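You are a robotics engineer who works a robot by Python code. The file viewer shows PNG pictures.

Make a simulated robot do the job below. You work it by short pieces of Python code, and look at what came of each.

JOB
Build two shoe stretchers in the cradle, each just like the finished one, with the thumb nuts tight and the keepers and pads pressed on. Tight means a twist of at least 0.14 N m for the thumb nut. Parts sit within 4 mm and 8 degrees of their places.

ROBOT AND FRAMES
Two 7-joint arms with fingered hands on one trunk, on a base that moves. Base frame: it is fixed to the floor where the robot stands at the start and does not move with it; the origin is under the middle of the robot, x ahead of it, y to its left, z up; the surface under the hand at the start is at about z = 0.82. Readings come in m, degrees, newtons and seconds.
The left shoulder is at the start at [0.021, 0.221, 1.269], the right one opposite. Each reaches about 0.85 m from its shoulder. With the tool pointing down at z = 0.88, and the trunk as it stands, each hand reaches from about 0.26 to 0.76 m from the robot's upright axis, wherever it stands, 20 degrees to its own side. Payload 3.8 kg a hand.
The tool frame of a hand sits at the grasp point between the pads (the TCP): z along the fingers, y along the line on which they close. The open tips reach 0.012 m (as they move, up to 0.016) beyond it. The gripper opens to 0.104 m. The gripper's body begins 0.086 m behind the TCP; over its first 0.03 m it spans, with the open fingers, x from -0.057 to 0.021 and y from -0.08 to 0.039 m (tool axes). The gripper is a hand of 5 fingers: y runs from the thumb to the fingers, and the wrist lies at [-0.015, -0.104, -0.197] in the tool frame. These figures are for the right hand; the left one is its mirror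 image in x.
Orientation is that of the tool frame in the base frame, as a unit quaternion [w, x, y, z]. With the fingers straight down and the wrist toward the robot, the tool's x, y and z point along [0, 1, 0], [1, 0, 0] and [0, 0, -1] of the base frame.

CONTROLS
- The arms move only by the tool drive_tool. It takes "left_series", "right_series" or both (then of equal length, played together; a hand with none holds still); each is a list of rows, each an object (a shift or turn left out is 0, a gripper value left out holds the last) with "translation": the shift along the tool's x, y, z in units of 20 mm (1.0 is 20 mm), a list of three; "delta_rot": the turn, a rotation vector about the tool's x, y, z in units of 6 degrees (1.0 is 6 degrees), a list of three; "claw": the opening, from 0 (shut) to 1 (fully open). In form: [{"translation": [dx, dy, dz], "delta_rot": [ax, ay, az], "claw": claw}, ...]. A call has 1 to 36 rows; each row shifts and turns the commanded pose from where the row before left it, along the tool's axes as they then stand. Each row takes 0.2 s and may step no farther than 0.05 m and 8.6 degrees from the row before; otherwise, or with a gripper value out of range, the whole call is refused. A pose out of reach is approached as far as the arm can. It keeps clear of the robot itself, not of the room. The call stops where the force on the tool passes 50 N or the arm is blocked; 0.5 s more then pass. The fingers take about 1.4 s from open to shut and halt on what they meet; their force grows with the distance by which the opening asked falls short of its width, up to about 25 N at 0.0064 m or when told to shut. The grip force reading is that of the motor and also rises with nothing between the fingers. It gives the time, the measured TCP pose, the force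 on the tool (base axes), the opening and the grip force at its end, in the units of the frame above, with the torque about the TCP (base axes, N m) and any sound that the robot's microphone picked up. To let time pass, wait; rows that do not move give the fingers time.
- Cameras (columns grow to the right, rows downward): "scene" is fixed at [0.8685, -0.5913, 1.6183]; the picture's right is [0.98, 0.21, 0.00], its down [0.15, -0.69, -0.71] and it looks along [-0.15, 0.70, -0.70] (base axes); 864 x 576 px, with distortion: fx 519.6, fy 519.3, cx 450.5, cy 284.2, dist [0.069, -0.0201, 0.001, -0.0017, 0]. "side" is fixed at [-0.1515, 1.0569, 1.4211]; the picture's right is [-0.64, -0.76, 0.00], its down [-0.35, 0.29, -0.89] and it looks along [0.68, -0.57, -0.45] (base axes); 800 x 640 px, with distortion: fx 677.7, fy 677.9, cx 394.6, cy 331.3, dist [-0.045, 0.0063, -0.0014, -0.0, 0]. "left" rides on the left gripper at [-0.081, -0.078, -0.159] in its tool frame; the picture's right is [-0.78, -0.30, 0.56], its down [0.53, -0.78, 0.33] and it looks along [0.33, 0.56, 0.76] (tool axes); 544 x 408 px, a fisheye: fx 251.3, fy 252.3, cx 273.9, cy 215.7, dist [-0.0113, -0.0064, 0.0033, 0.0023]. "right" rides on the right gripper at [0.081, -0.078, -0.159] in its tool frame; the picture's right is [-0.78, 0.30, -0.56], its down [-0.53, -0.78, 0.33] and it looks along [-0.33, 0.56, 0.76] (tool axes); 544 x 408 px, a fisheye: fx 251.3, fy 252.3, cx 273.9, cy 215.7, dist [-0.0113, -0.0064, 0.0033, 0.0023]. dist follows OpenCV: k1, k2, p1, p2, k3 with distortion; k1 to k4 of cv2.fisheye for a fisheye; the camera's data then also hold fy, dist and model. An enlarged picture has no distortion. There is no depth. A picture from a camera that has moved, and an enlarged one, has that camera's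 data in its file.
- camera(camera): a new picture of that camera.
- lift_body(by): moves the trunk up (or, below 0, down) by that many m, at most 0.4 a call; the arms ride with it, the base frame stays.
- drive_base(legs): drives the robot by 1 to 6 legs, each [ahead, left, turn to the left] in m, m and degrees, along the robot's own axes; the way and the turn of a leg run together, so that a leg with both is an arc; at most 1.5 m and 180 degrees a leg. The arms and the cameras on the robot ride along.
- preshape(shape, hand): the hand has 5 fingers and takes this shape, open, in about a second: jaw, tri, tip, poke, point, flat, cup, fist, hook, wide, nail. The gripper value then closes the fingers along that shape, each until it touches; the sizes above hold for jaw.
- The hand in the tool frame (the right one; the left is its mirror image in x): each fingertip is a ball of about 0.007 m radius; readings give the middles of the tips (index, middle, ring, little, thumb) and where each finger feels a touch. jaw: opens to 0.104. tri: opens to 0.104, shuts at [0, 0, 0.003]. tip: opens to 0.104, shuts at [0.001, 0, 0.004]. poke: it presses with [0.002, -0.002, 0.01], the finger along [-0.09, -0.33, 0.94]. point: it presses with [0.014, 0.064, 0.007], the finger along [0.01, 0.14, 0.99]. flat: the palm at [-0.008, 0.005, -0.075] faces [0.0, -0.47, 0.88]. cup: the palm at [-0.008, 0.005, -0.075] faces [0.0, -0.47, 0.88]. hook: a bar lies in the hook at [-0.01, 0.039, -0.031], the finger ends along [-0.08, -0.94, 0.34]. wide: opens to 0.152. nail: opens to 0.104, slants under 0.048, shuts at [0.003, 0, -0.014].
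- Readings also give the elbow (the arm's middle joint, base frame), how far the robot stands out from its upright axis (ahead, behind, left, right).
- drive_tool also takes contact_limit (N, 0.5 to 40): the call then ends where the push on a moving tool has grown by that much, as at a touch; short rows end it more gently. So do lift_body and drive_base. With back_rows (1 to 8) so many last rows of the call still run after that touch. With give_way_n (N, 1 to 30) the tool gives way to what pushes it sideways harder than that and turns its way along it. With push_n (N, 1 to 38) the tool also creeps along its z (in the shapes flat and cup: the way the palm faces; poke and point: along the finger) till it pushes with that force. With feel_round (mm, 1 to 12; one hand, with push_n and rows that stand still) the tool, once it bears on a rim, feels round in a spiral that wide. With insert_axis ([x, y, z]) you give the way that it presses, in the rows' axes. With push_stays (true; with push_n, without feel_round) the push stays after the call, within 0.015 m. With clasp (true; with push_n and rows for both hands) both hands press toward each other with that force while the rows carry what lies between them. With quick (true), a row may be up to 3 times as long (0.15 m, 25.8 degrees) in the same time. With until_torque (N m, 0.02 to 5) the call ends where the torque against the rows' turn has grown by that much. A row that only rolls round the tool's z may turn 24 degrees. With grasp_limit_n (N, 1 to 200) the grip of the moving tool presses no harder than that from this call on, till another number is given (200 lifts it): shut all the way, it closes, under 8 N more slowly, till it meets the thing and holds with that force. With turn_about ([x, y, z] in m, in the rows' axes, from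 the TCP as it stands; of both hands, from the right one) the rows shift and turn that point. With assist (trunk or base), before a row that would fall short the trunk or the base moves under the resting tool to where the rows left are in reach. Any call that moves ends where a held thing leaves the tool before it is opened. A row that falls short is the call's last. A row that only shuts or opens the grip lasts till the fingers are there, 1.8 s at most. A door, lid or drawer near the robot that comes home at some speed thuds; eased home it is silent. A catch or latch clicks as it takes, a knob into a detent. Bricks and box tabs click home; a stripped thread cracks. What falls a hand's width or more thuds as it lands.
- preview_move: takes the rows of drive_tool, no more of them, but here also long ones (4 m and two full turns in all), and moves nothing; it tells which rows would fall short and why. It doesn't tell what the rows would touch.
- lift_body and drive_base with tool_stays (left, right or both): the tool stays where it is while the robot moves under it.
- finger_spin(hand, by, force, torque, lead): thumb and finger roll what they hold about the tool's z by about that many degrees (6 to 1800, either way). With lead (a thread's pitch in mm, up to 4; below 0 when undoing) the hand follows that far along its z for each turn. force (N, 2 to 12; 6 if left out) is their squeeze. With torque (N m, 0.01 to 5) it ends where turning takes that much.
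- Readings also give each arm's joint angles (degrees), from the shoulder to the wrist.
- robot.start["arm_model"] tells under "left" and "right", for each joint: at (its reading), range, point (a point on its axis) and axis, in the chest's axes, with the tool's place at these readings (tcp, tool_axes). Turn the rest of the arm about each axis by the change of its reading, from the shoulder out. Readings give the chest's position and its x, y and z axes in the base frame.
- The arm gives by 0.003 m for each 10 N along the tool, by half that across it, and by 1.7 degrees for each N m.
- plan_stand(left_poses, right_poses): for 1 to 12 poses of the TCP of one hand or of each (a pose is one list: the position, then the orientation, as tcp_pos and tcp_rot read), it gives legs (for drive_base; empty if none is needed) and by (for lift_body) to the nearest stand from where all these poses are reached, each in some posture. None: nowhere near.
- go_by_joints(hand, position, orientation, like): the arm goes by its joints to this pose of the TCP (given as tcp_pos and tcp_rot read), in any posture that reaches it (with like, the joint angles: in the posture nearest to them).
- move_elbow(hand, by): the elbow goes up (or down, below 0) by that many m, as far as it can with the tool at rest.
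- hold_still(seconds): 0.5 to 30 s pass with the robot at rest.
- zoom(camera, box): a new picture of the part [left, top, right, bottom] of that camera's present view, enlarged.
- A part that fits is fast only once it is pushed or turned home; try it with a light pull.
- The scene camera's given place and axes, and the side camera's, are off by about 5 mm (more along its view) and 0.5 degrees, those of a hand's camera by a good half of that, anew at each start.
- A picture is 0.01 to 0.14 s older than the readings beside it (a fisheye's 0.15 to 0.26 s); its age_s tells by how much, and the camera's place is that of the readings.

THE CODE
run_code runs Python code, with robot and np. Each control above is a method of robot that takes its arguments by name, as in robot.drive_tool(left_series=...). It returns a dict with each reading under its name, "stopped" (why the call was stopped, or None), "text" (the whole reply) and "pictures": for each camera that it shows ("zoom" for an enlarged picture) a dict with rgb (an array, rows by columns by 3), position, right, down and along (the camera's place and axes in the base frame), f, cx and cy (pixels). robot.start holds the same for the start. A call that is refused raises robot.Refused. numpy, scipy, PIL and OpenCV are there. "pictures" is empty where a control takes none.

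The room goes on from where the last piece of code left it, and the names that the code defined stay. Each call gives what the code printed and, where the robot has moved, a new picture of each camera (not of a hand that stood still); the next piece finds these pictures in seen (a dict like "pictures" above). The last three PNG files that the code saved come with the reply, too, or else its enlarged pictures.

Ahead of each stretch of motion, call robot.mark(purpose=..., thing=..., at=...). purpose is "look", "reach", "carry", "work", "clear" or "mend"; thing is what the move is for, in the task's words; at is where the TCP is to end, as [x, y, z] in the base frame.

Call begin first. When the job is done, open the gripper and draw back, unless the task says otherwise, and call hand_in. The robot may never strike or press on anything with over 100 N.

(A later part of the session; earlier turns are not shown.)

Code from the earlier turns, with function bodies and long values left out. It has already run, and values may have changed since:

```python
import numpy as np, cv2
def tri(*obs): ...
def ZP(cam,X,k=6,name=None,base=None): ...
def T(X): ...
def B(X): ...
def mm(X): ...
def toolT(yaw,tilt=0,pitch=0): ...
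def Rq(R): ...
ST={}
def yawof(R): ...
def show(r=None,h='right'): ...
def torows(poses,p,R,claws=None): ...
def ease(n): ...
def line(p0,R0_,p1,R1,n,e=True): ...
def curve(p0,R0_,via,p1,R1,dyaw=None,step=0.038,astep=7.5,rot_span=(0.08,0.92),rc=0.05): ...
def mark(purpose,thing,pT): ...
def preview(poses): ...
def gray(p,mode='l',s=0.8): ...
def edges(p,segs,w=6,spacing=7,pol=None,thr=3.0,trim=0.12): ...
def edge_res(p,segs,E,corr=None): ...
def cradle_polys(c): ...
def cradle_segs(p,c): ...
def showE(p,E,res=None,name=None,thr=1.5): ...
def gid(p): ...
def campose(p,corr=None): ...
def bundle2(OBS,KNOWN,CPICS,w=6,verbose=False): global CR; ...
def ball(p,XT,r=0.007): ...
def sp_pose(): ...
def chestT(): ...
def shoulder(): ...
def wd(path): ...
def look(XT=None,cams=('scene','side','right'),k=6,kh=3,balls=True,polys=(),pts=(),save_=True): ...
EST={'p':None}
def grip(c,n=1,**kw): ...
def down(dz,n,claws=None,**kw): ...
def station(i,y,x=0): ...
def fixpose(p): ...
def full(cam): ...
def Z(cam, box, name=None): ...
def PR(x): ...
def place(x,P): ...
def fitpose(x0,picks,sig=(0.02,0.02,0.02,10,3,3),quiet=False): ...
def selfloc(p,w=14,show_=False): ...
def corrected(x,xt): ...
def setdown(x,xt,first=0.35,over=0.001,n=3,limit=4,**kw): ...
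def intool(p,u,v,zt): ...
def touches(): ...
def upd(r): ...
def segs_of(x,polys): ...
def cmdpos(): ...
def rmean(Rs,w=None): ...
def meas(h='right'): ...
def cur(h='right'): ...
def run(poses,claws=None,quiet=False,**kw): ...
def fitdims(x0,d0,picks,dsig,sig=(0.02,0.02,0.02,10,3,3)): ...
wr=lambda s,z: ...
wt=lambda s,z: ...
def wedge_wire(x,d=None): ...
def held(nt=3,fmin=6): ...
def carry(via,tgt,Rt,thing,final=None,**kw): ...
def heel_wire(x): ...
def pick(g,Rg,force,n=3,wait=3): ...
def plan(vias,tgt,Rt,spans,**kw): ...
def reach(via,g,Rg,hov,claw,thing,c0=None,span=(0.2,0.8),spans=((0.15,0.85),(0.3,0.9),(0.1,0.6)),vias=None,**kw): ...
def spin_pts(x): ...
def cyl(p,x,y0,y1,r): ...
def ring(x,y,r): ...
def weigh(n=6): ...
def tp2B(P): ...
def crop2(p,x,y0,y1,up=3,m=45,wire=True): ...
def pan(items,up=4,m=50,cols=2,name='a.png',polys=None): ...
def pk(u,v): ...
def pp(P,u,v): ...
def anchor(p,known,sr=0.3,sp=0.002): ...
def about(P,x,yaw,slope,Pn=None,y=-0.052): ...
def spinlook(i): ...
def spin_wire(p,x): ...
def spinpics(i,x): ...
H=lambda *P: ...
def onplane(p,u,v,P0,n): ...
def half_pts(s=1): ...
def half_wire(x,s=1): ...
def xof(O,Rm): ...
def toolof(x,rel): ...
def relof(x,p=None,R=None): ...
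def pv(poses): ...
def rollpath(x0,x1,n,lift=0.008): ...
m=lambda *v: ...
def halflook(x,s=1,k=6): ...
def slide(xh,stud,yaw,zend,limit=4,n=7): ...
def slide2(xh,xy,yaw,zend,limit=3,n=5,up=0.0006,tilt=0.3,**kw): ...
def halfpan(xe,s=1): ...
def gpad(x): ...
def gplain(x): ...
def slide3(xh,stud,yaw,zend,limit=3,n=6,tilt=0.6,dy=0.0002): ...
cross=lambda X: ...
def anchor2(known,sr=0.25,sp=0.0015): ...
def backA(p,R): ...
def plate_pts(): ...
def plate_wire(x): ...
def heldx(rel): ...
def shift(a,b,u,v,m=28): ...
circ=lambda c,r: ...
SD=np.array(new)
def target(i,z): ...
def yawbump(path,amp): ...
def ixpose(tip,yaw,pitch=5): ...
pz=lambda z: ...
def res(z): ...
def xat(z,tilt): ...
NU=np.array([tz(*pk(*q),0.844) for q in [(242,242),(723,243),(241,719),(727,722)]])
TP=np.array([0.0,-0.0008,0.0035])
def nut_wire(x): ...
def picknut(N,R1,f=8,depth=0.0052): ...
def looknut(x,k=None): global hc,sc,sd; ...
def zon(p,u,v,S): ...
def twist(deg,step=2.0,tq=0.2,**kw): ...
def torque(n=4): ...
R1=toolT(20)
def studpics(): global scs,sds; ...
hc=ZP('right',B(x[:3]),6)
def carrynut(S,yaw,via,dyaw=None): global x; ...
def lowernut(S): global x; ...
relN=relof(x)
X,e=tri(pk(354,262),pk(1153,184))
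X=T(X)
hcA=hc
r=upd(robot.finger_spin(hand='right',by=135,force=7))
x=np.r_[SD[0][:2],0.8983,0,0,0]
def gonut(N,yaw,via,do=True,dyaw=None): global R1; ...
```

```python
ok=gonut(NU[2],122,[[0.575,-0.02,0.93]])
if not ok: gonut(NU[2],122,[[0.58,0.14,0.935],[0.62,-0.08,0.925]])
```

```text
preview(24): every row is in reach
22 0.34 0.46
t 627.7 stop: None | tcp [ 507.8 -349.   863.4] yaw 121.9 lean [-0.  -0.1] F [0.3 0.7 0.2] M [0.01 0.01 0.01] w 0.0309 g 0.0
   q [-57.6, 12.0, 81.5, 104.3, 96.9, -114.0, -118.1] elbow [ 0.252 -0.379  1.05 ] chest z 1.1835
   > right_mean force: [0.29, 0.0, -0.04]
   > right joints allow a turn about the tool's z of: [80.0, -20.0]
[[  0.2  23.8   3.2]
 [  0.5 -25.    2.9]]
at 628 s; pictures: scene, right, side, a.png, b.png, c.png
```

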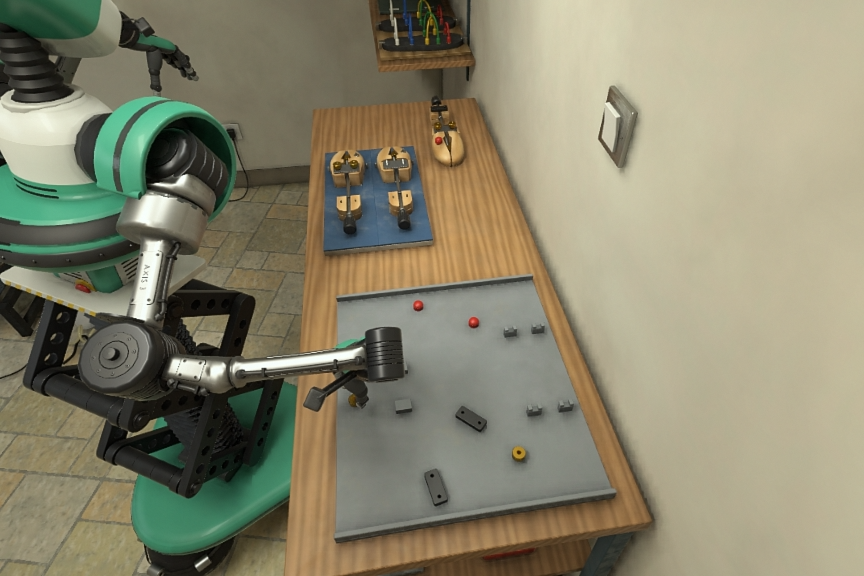

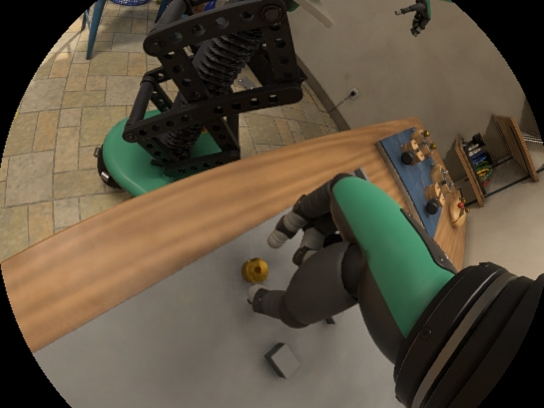

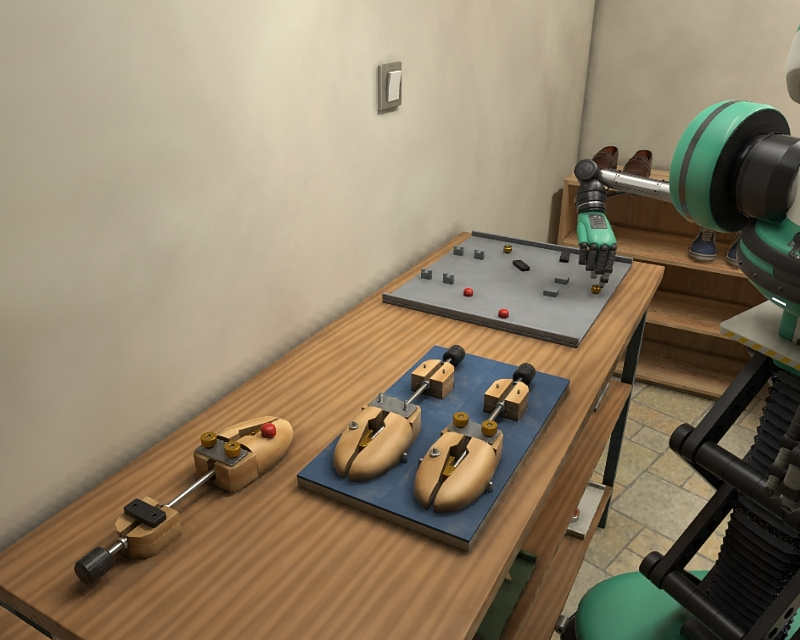

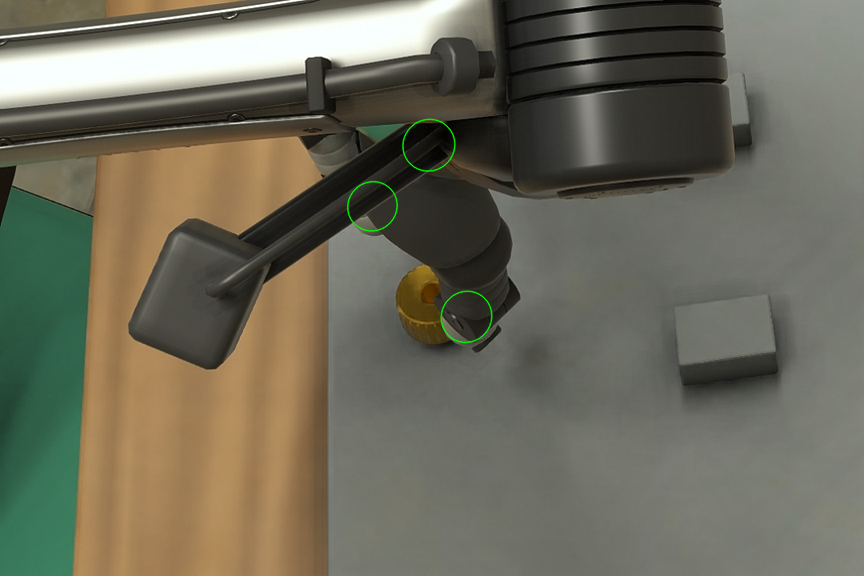

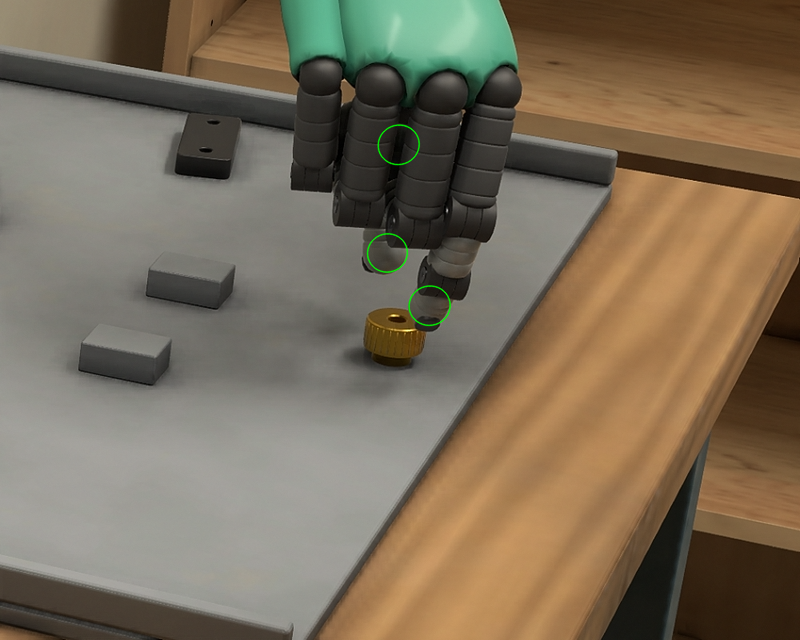

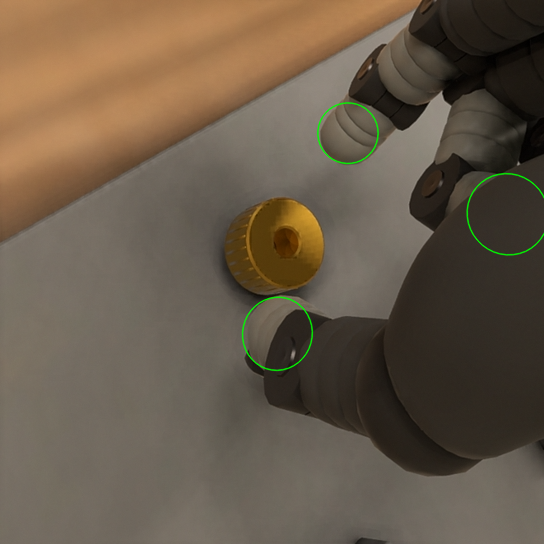

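```python
def takenut(N,S):
    global relN
    r=picknut(N,R1); tch=r.get('right_touch')
    if not(tch and tch[0] is not None and tch[4] is not None and 0.012<r['right_gripper_width']<0.02): print('no hold'); return False
    p,R=cur(); mark('carry','thumb nut',S+[0,0,0.002])
    r=run([(p+[0,0,0.005],R),(p+[0,0,0.014],R),(p+[0,0,0.024],R)]); tch=r.get('right_touch')
    p,R=cur(); relN=relof(np.r_[p+R@np.array([0.0003,-0.0006,-0.003]),0,0,0])
    return bool(tch and tch[0] is not None and tch[4] is not None and not r['stopped'])
if takenut(NU[2],SD[2]):
    carrynut(SD[2],122,[[0.525,-0.32,0.905],[0.60,-0.03,0.93]])
```

```text
t 629.2 stop: None | tcp [ 509.7 -349.1  842.5] yaw 122.0 lean [-0. -0.] F [ 0.6 -0.7  0.5] M [0.01 0.02 0.  ] w 0.0309 g 0.1
   q [-56.4, 12.3, 79.0, 102.5, 94.5, -112.2, -119.8] elbow [ 0.255 -0.376  1.047] chest z 1.1835
   > right joints allow a turn about the tool's z of: [80.0, -40.0]
t 630.7 stop: None | tcp [ 509.8 -349.1  842.6] yaw 122.0 lean [-0. -0.] F [-0.2 -1.2  0.5] M [0.01 0.01 0.02] w 0.0147 g 8.1
   q [-56.4, 12.3, 79.0, 102.5, 94.5, -112.2, -119.8] elbow [ 0.255 -0.376  1.047] chest z 1.1835
   > right_mean force: [-0.06, 0.01, 0.11]
   > right_touch: [[0.0004, 0.0098, 0.0039], -, -, -, [-0.0002, -0.0095, 0.0039]]
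   > right joints allow a turn about the tool's z of: [80.0, -40.0]
[[  0.   13.6   4. ]
 [  0.5 -16.    3.7]]
t 631.7 stop: None | tcp [ 510.1 -348.4  866.6] yaw 122.0 lean [-0. -0.] F [-0.5 -1.4 -0.6] M [-0.02 -0.02 -0.03] w 0.0143 g 8.8
   q [-57.5, 12.5, 81.8, 104.5, 97.2, -114.2, -117.4] elbow [ 0.254 -0.379  1.05 ] chest z 1.1835
   > right_touch: [[0.0011, 0.01, 0.0035], -, -, -, [-0.001, -0.0098, 0.0034]]
   > right joints allow a turn about the tool's z of: [80.0, -20.0]
22 [0.42 0.41 0.4  0.39 0.38 0.37 0.36 0.35 0.35 0.36 0.36 0.37 0.39 0.4  0.42 0.43 0.45 0.47 0.49 0.51 0.52 0.53]
preview(24): every row is in reach
t 636.7 stop: None | tcp [618.3 324.1 909.8] yaw 122.0 lean [ 0.1 -0. ] F [ 0.5 -0.5 -0.8] M [0.01 0.01 0.02] w 0.0142 g 8.0
   q [-62.2, 134.2, 43.2, 74.4, 152.6, -45.1, -69.1] elbow [ 0.584 -0.042  1.233] chest z 1.1789
   > right_mean force: [0.11, -0.02, -0.18]
   > right_touch: [[0.0016, 0.0104, 0.0035], -, -, -, [0.0003, -0.0101, 0.003]]
   > right joints allow a turn about the tool's z of: [40.0, -20.0]
at 637 s; pictures: scene, right, side, a.png, b.png
```

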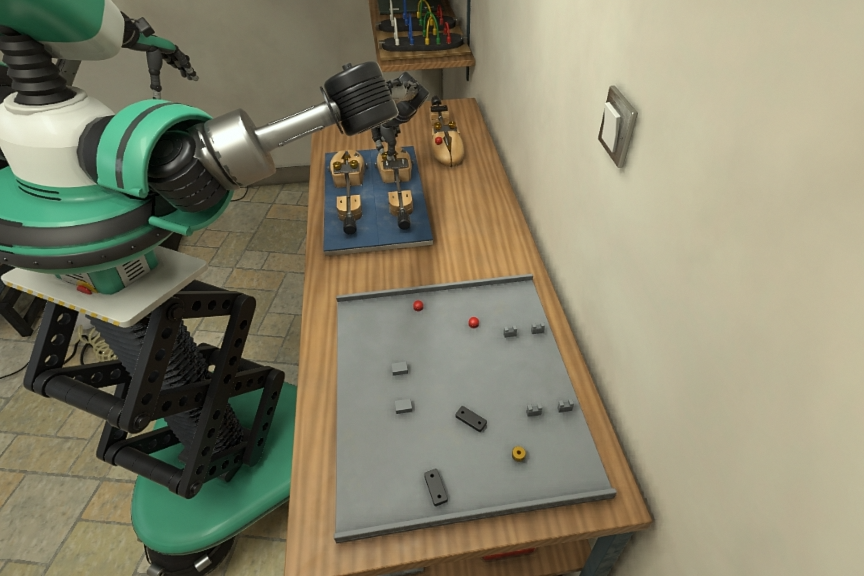

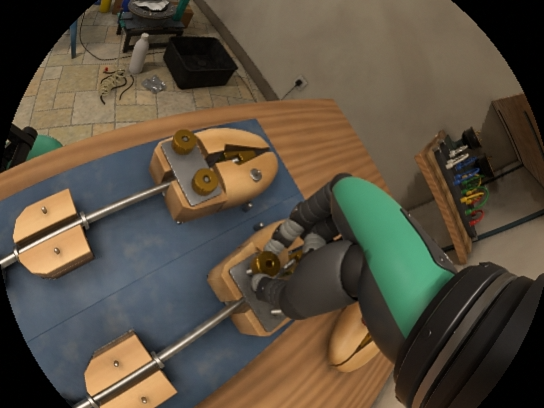

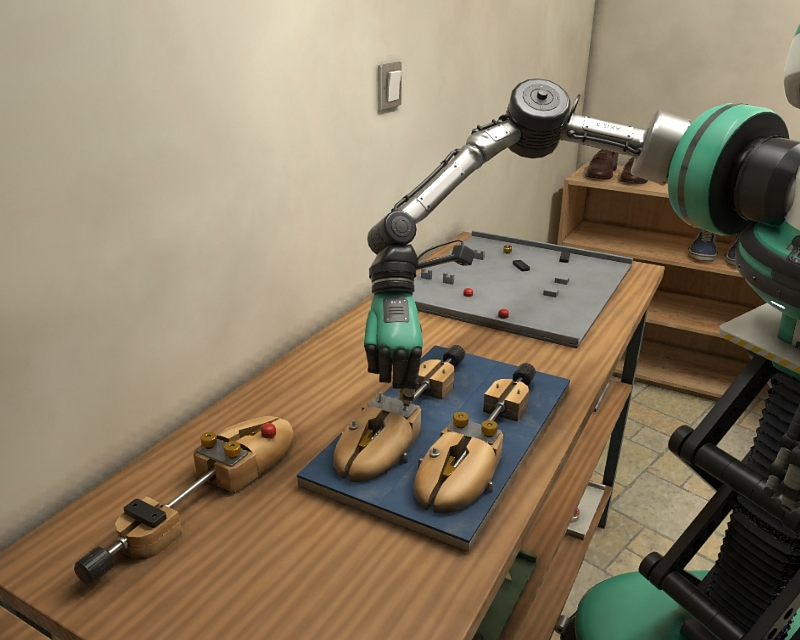

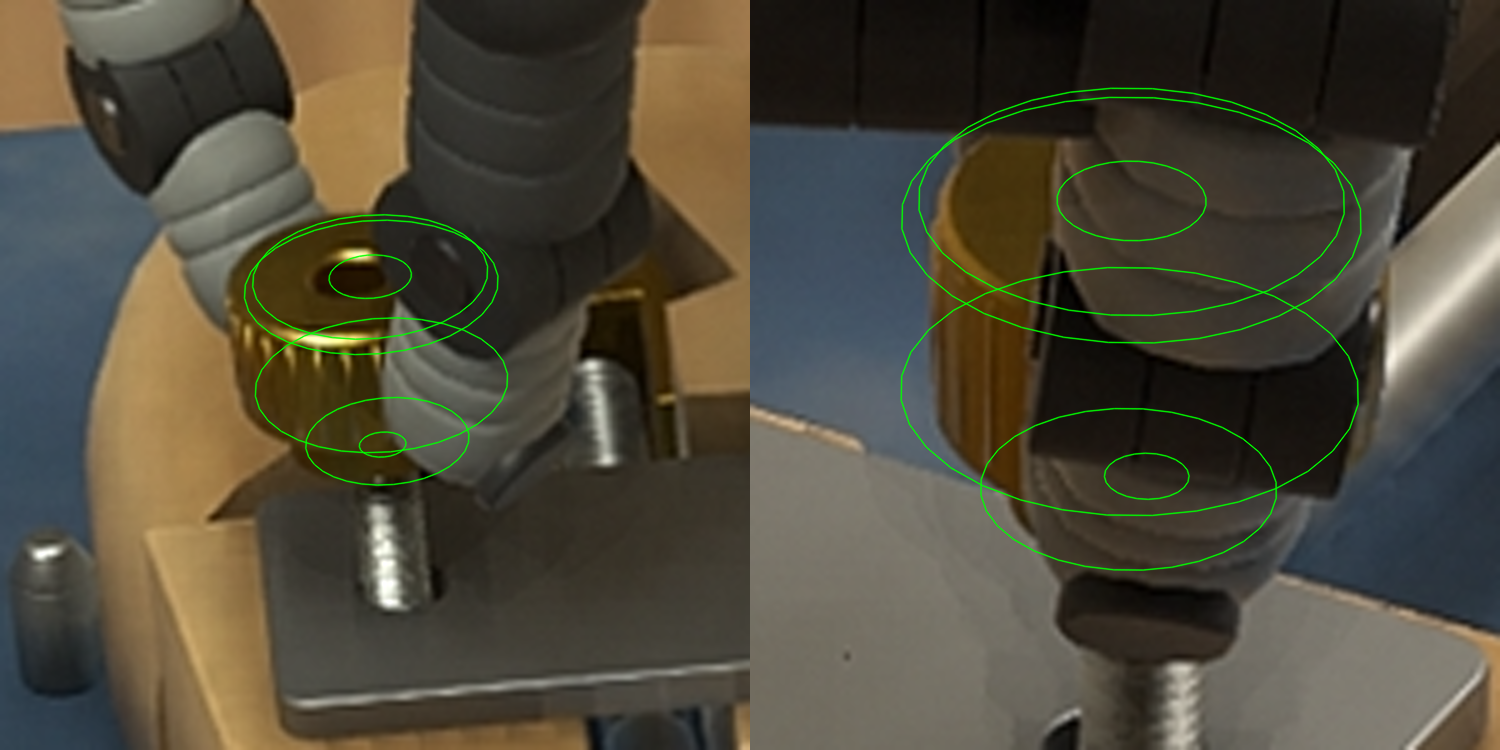

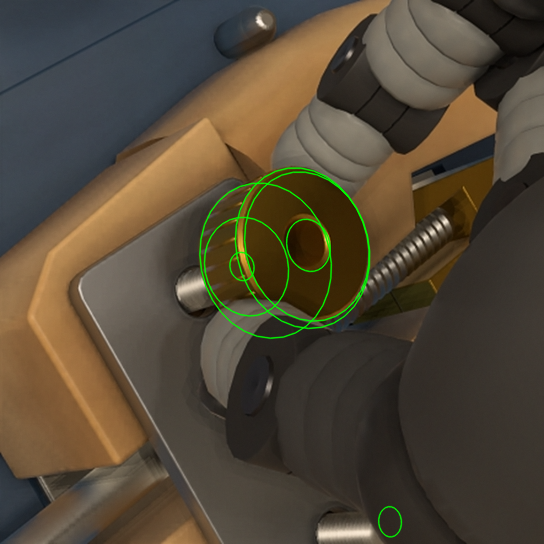

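```python
X,e=tri(pk(354,273),pk(1160,203)); X=T(X); print(mm(X),e,mm(X-SD[2]))
x=np.r_[X,x[3:]]; relN=relof(x)
def lowernut(S):
    global x
    x=heldx(relN)
    zs=[x[2]-0.0002]+[z for z in (0.9138,0.9115,0.909,0.9065,0.904,0.9025,0.9012) if z<x[2]-0.001]
    r=run([toolof(np.r_[S[:2],z,x[3:]],relN) for z in zs],contact_limit=3.5)
    x=heldx(relN); print(mm(x[:3])); looknut(x); return r
r=lowernut(SD[2])
```

```text
[616.9 323.4 913.2] [0.13, 0.13] [-1.   1.  16.1]
t 638.5 stop: None | tcp [619.4 323.2 898.5] yaw 122.0 lean [ 0.1 -0. ] F [-1.2  2.3  0.3] M [0.04 0.02 0.  ] w 0.0137 g 8.4
   q [-63.8, 133.8, 43.6, 74.1, 152.7, -44.4, -70.2] elbow [ 0.586 -0.043  1.224] chest z 1.1788
   > right_touch: [[0.0016, 0.0112, 0.0034], -, -, -, [-0.0002, -0.0093, 0.003]]
   > right joints allow a turn about the tool's z of: [40.0, -10.0]
[618.  322.5 901.8]
at 638 s; pictures: scene, right, side, a.png, b.png
```

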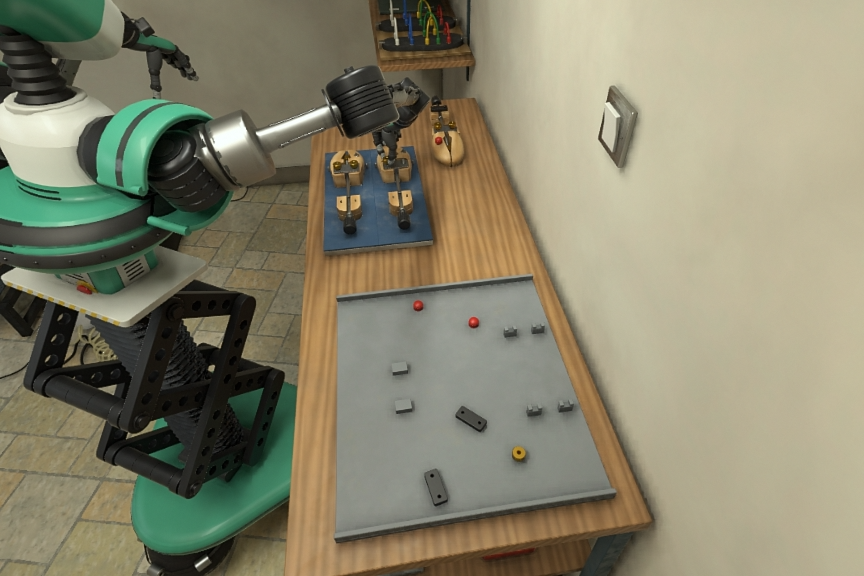

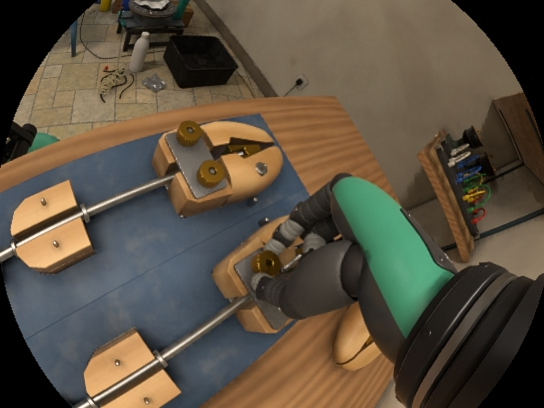

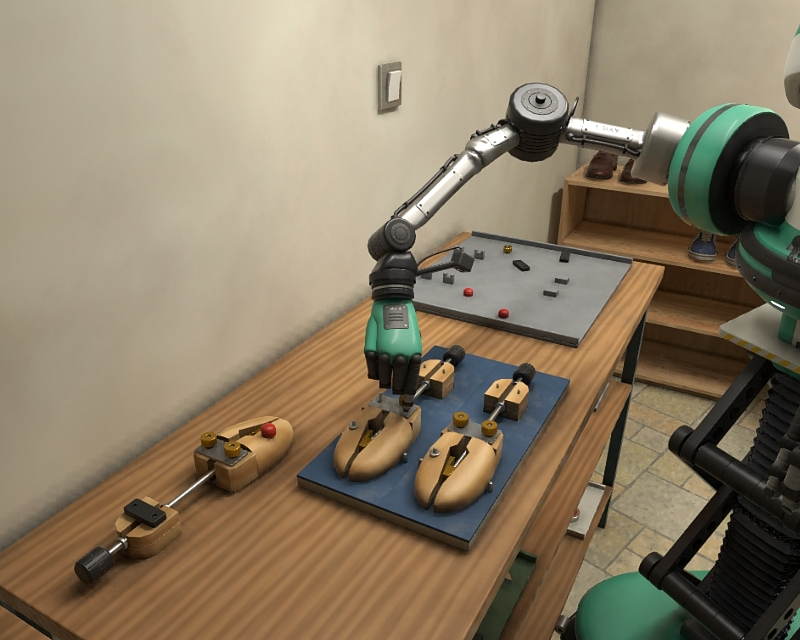

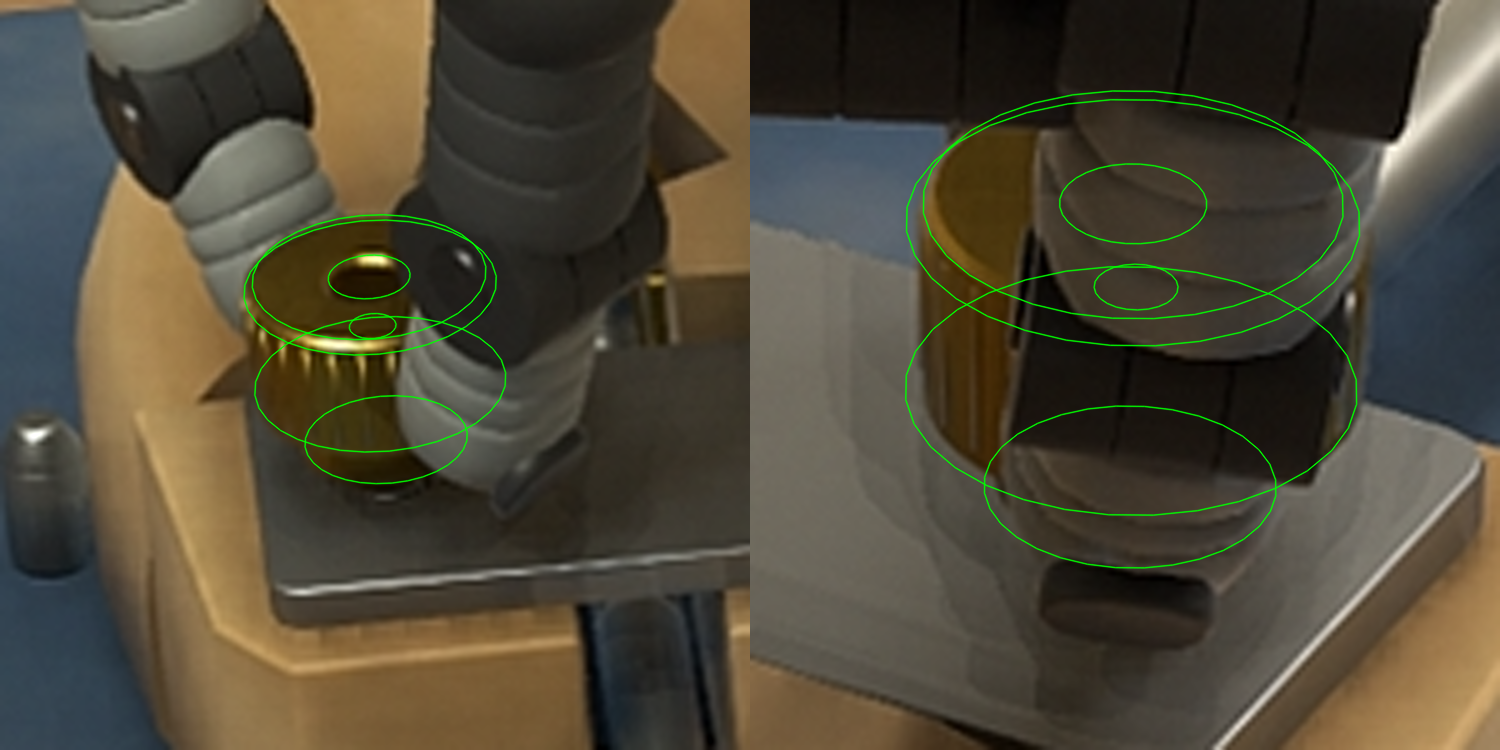

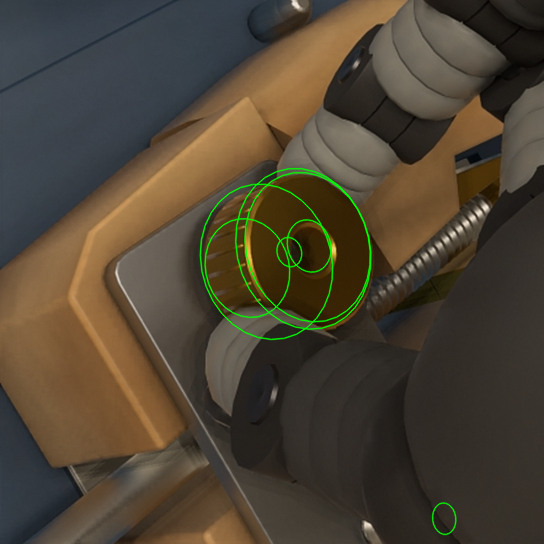

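```python
def spinnut(S,by=1040):
    global x
    mark('work','thumb nut',cur()[0]-[0,0,0.002])
    r=upd(robot.finger_spin(hand='right',by=by,force=7,lead=0.7)); EST['p']=None; EST['R']=None; show(r)
    print(np.round(np.array(ST['right_fingertips'])*1000,1)[[0,4]])
    x=np.r_[S[:2],0.8983,0,0,0]; looknut(x); pan([(hc,x[:3])],up=7,m=50,cols=1,name='c.png')
spinnut(SD[2])
```

```text
t 684.2 stop: None | tcp [622.1 322.  899.4] yaw 122.0 lean [ 0.1 -0. ] F [ 0.2 -0.1  0. ] M [0. 0. 0.] w 0.02 g 0.1
   q [-64.0, 133.9, 43.7, 73.9, 152.7, -44.4, -70.4] elbow [ 0.585 -0.041  1.227] chest z 1.1788
   > fingers rolled: 1041.0
   > strokes: 23
[[  5.7  18.9   5.6]
 [ -5.2 -17.5   3.2]]
at 684 s; pictures: scene, right, side, a.png, b.png, c.png
```

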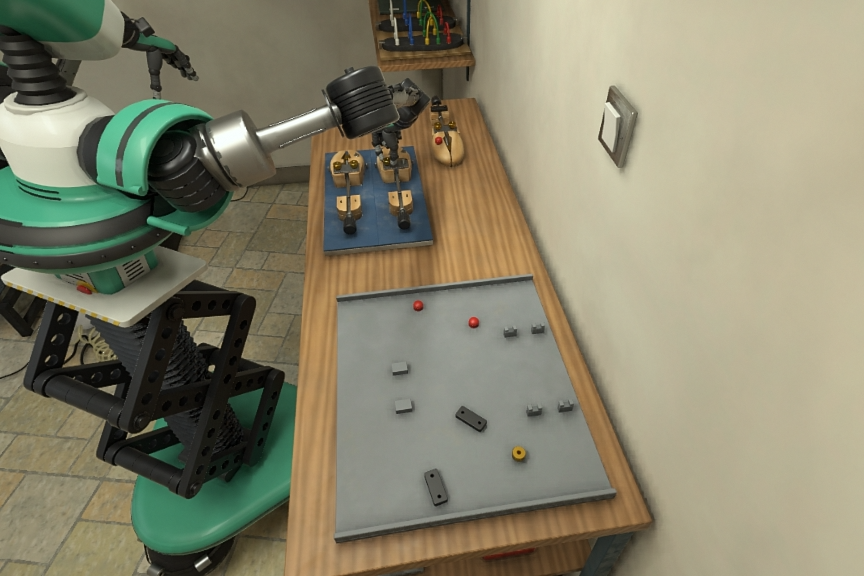

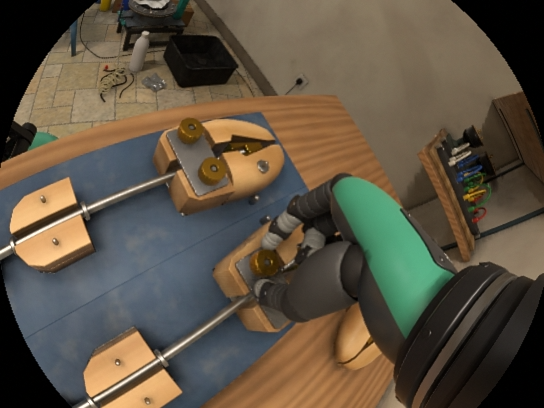

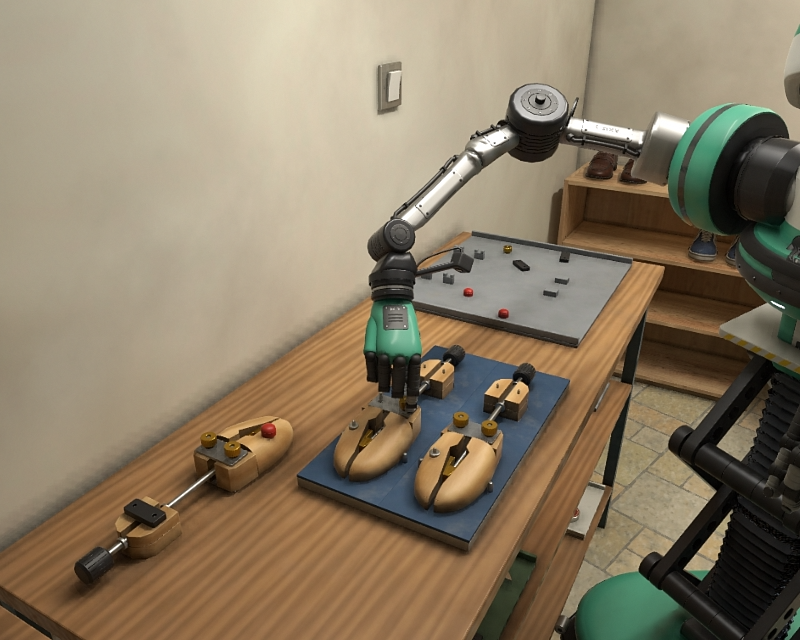

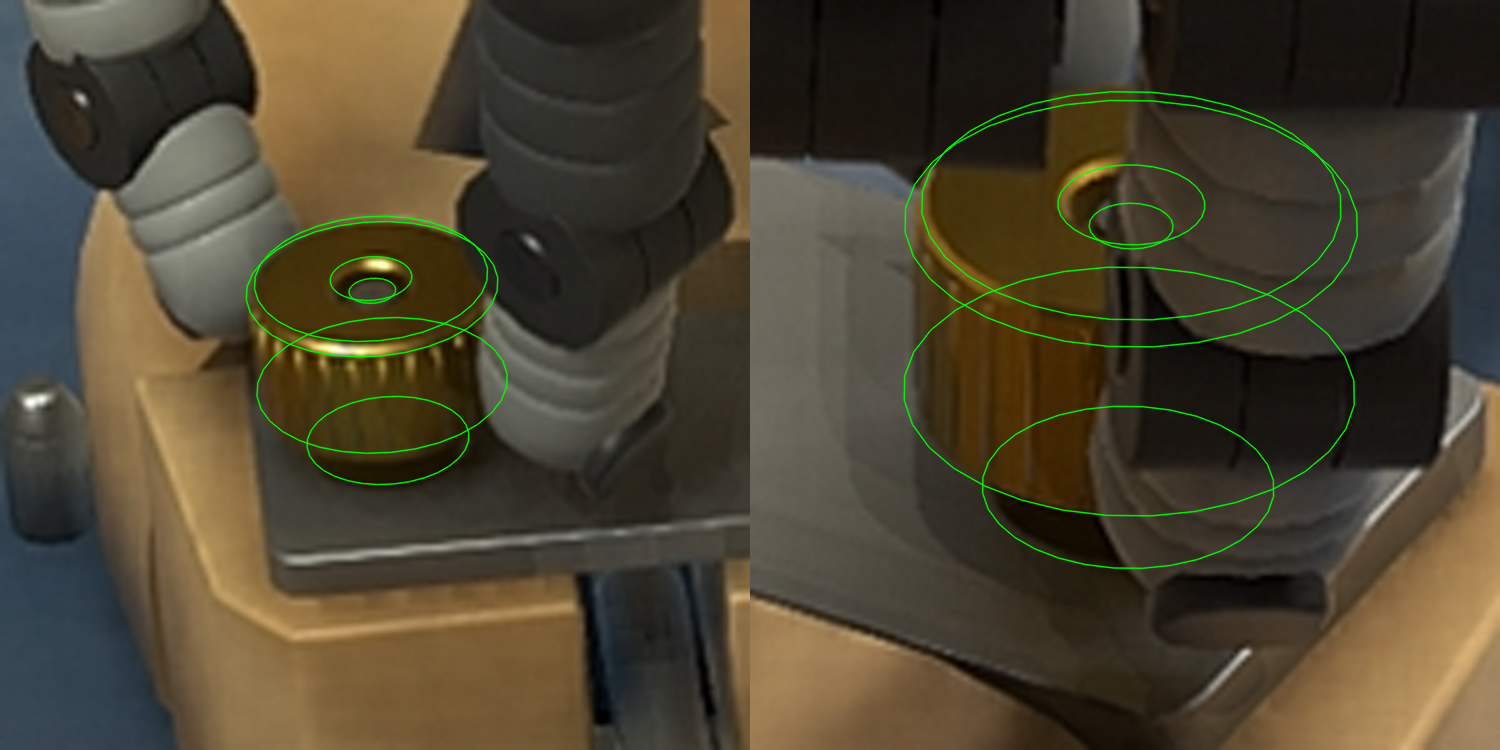

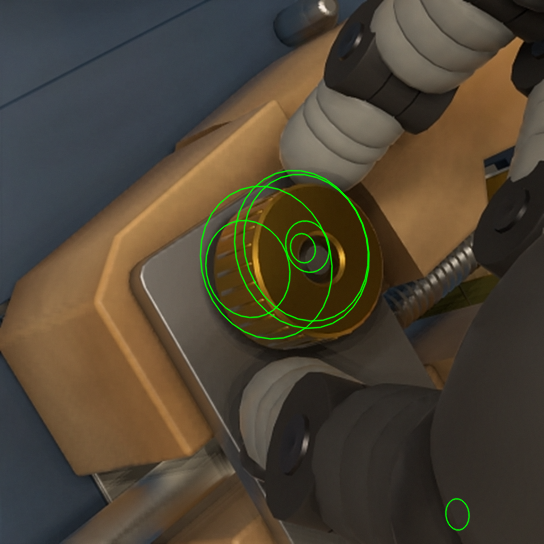

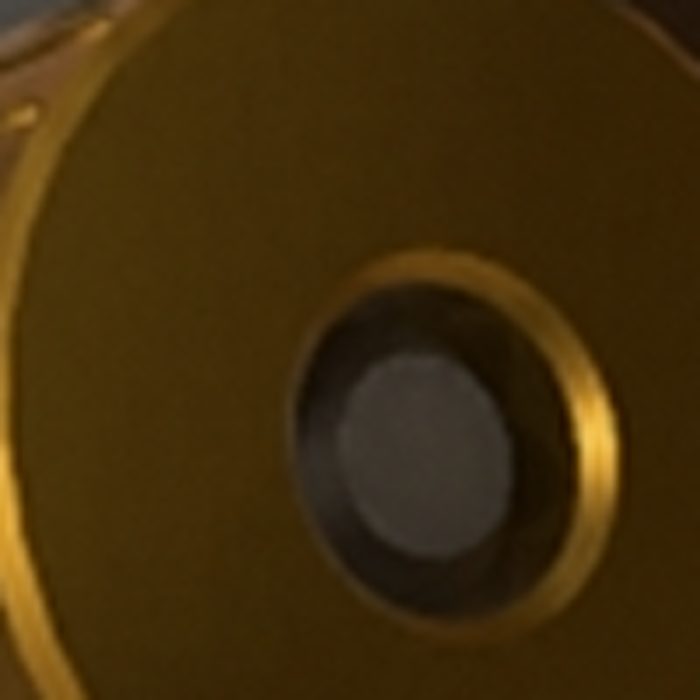

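```python
import inspect
print(cur(), yawof(cur()[1]) if True else '')
print({k:(v if not isinstance(v,dict) else '...') for k,v in ST.items() if k not in('pictures','text')})
sc=ZP('scene',B(NU[3])); sd=ZP('side',B(NU[3]))
pan([(sc,NU[3]),(sd,NU[3])],up=6,m=50,cols=2,name='a.png',polys=[circ(NU[3],0.008)])
f=robot.camera(camera='scene')['pictures']['scene']; 
from PIL import Image
Image.fromarray(f['rgb']).resize((1728,1152)).save('b.png')
```

```text
(array([0.6221, 0.322 , 0.8994]), array([[-0.8485, -0.5293,  0.0015],
       [-0.5293,  0.8485, -0.0015],
       [-0.0005, -0.002 , -1.    ]])) 121.955466128897
{'stopped': None, 'clock': 684.2, 'left_tcp_pos': [-0.036, 0.4816, 1.0556], 'left_tcp_rot': [-0.001, 0.093, 0.996, 0.0], 'left_force': [0.7, 0.4, 0.0], 'left_moment': [-0.05, -0.01, 0.0], 'left_gripper_width': 0.1035, 'left_grasp_force': 0.1, 'left_shape': 'jaw', 'left_fingertips': [[-0.0065, 0.0586, 0.0034], [0.0115, 0.0587, 0.0041], [0.0285, 0.0601, 0.0], [0.0426, 0.0576, -0.0191], [0.0, -0.0591, 0.0018]], 'left_joint angles': [42.9, 41.8, -12.2, 130.5, 44.2, -111.9, 36.4], 'left_elbow': [-0.2621, 0.2681, 1.0128], 'right_tcp_pos': [0.4649, 0.524, 0.8994], 'right_tcp_rot': [0.001, -0.446, 0.895, -0.001], 'right_force': [0.2, 0.0, 0.0], 'right_moment': [0.0, 0.0, 0.0], 'right_gripper_width': 0.02, 'right_grasp_force': 0.1, 'right_shape': 'tip', 'right_fingertips': [[0.0057, 0.0189, 0.0056], [-0.0082, -0.0023, -0.052], [-0.0248, -0.0065, -0.0592], [-0.0363, -0.0072, -0.0653], [-0.0052, -0.0175, 0.0032]], 'right_joint angles': [-64.0, 133.9, 43.7, 73.9, 152.7, -44.4, -70.4], 'right_elbow': [0.5611, 0.1717, 1.2266], 'trunk travel left (down, up)': [-0.252, 0.204], 'robot x, y, heading': [0.1026, -0.0043, 79.5], 'stands out': [0.65, 0.357, 0.489, 0.491], 'chest position':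 [0.1039, -0.0006, 1.1788], 'chest axes': [[0.1835, 0.9766, -0.1126], [-0.9828, 0.1847, 0.0], [0.0208, 0.1106, 0.9936]], 'arm_model': '...', "right joints allow a turn about the tool's z of": [40.0, -10.0], 'left_mean force': [-0.1, -0.06, 0.03], 'right_mean force': [0.11, -0.02, -0.18], 'stopped in row 2 (right hand)': 'the held thing left the tool; the commanded pose is now the measured one', 'stopped in row 4 (right hand)': 'the held thing left the tool; the commanded pose is now the measured one', 'stopped in row 24 (right hand)': 'the held thing left the tool; the commanded pose is now the measured one', 'stopped in row 5 (right hand)': 'the held thing left the tool; the commanded pose is now the measured one', 'stopped in row 9 (right hand)': "the force on the tool changed by as much as was asked; the commanded pose now lies on the row's line, as far along as the tool got", 'fingers rolled': 1041.0, 'strokes': 23, 'stopped in row 7 (right hand)': "the force on the tool changed by as much as was asked; the commanded pose now lies on the row's line, as far along as the tool got"}
at 684 s; pictures: a.png, b.png
```

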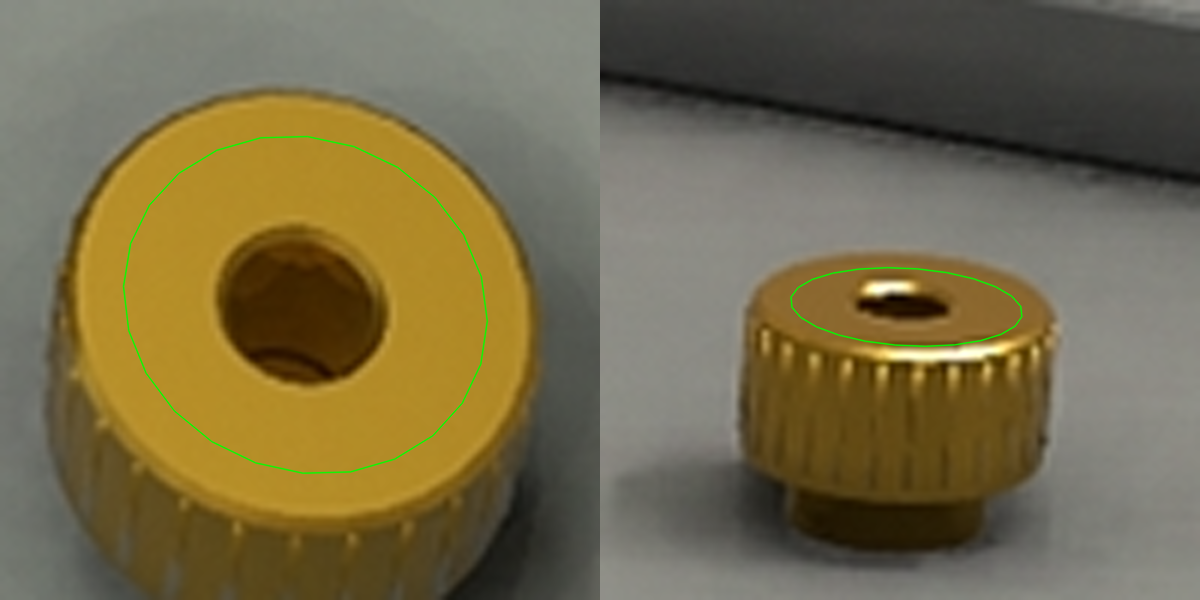

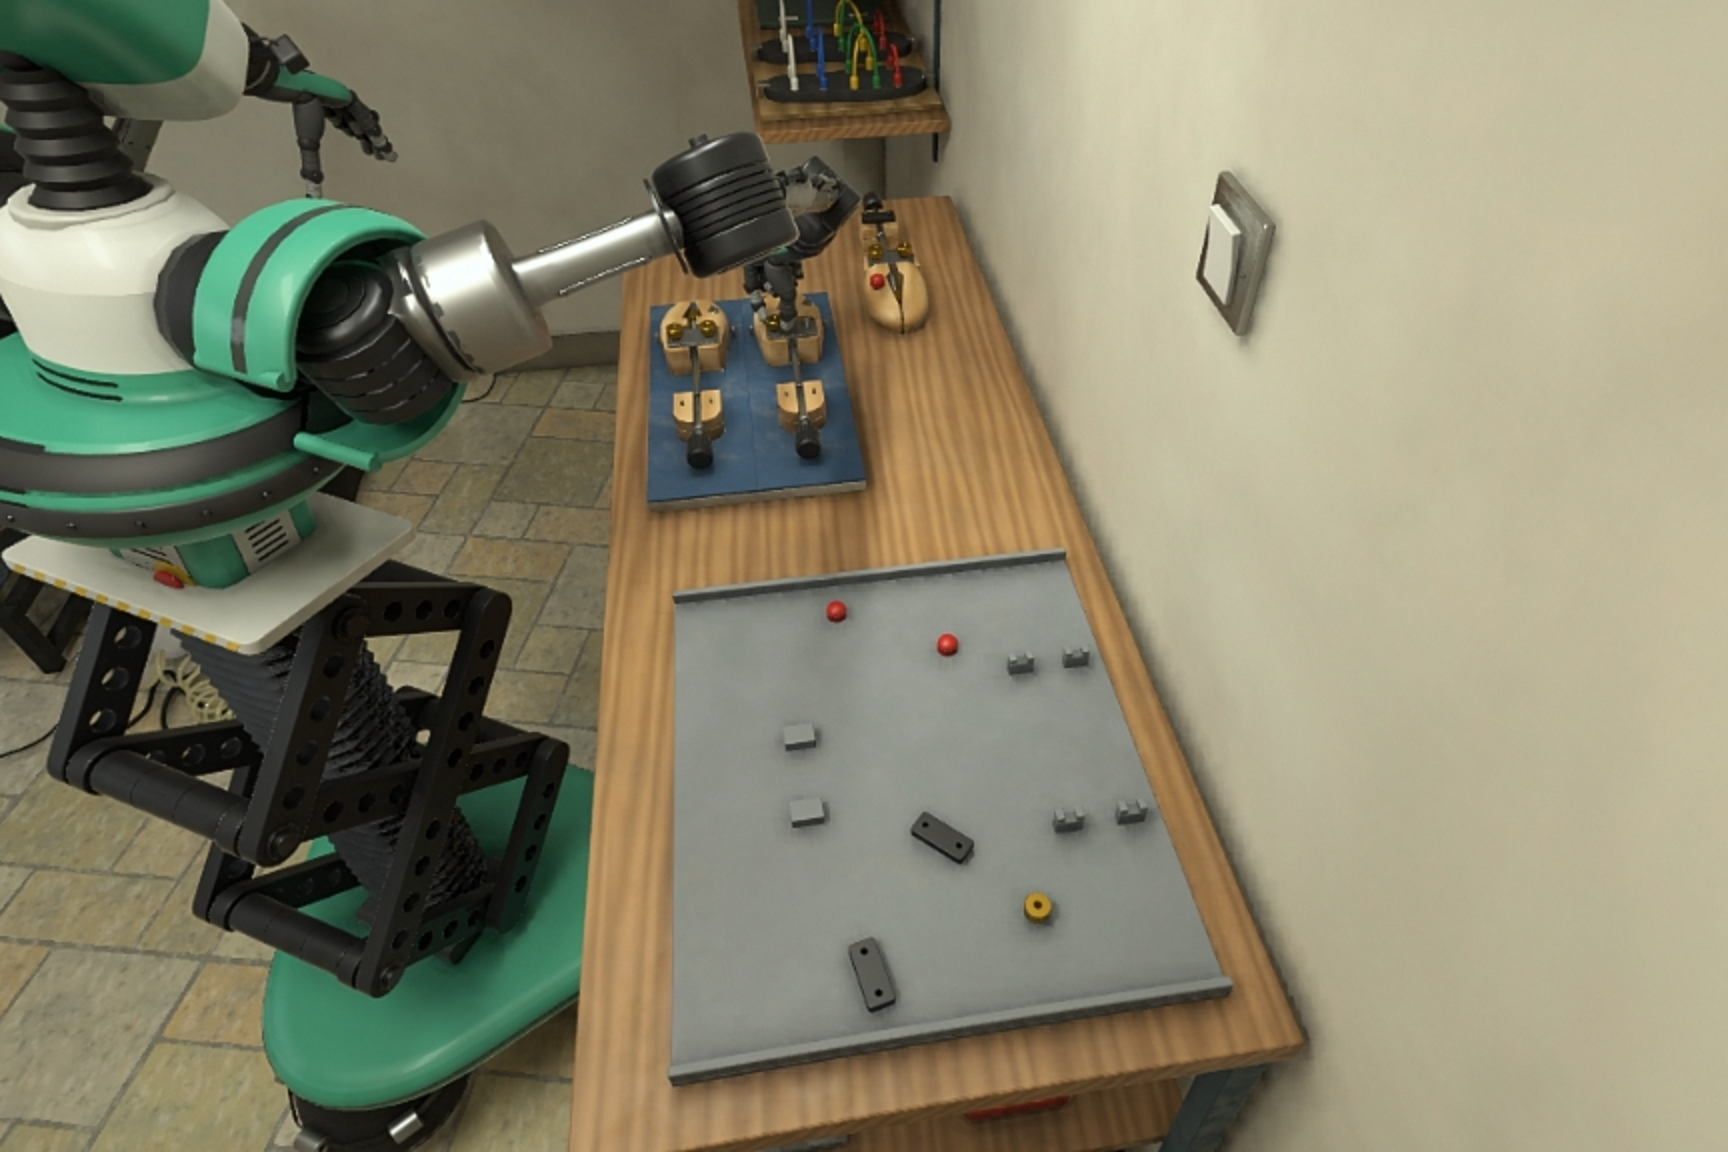

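```python
for yaw in (10,25,40):
    print(yaw, gonut(NU[3],yaw,[[0.68,0.15,0.96],[0.72,-0.2,0.95]],do=False))
```

```text
preview(29): every row is in reach
27 0.38 0.55
10 True
preview(29): every row is in reach
27 0.39 0.58
25 True
preview(29): every row is in reach
27 0.41 0.61
40 True
at 684 s; pictures: scene, side
```

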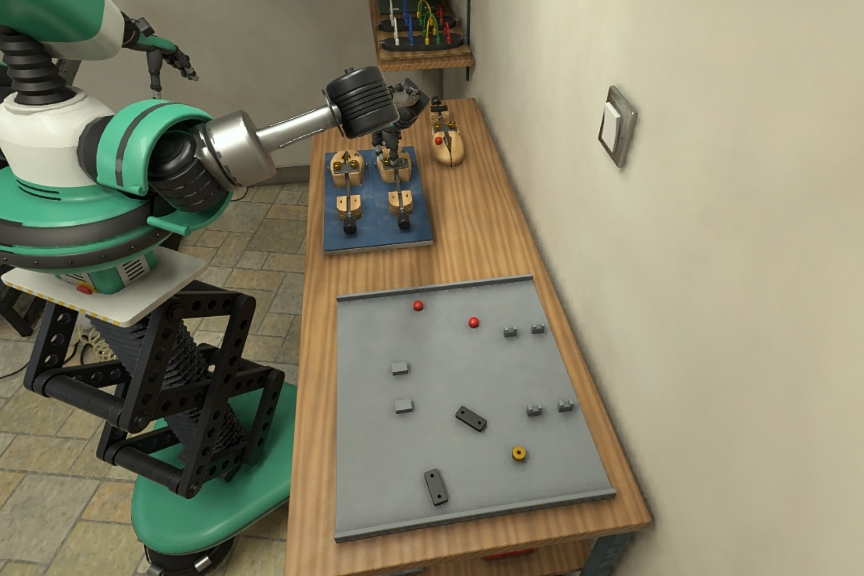

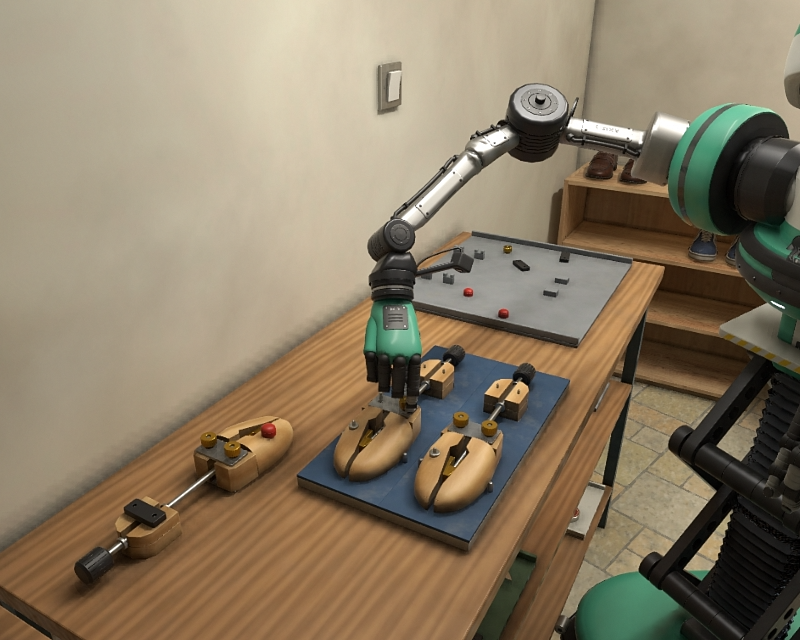

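```python
gonut(NU[3],10,[[0.68,0.15,0.96],[0.72,-0.2,0.95]])
print(ST['right_joint angles'])
```

```text
preview(29): every row is in reach
27 0.38 0.55
t 690.2 stop: None | tcp [ 765.1 -491.9  862.8] yaw 10.1 lean [-0.1  0. ] F [-0.2  0.3 -0.8] M [-0.    0.02  0.03] w 0.028 g 0.0
   q [-38.5, 34.6, 95.2, 66.1, 65.7, -71.3, -39.4] elbow [ 0.384 -0.356  1.021] chest z 1.1816
   > right_mean force: [-0.19, 0.05, -0.56]
   > right joints allow a turn about the tool's z of: [150.0, -30.0]
[[  0.   24.8   5.5]
 [ -0.4 -24.6   2.6]]
[-38.5, 34.6, 95.2, 66.1, 65.7, -71.3, -39.4]
at 690 s; pictures: scene, right, side, a.png, b.png, c.png
```

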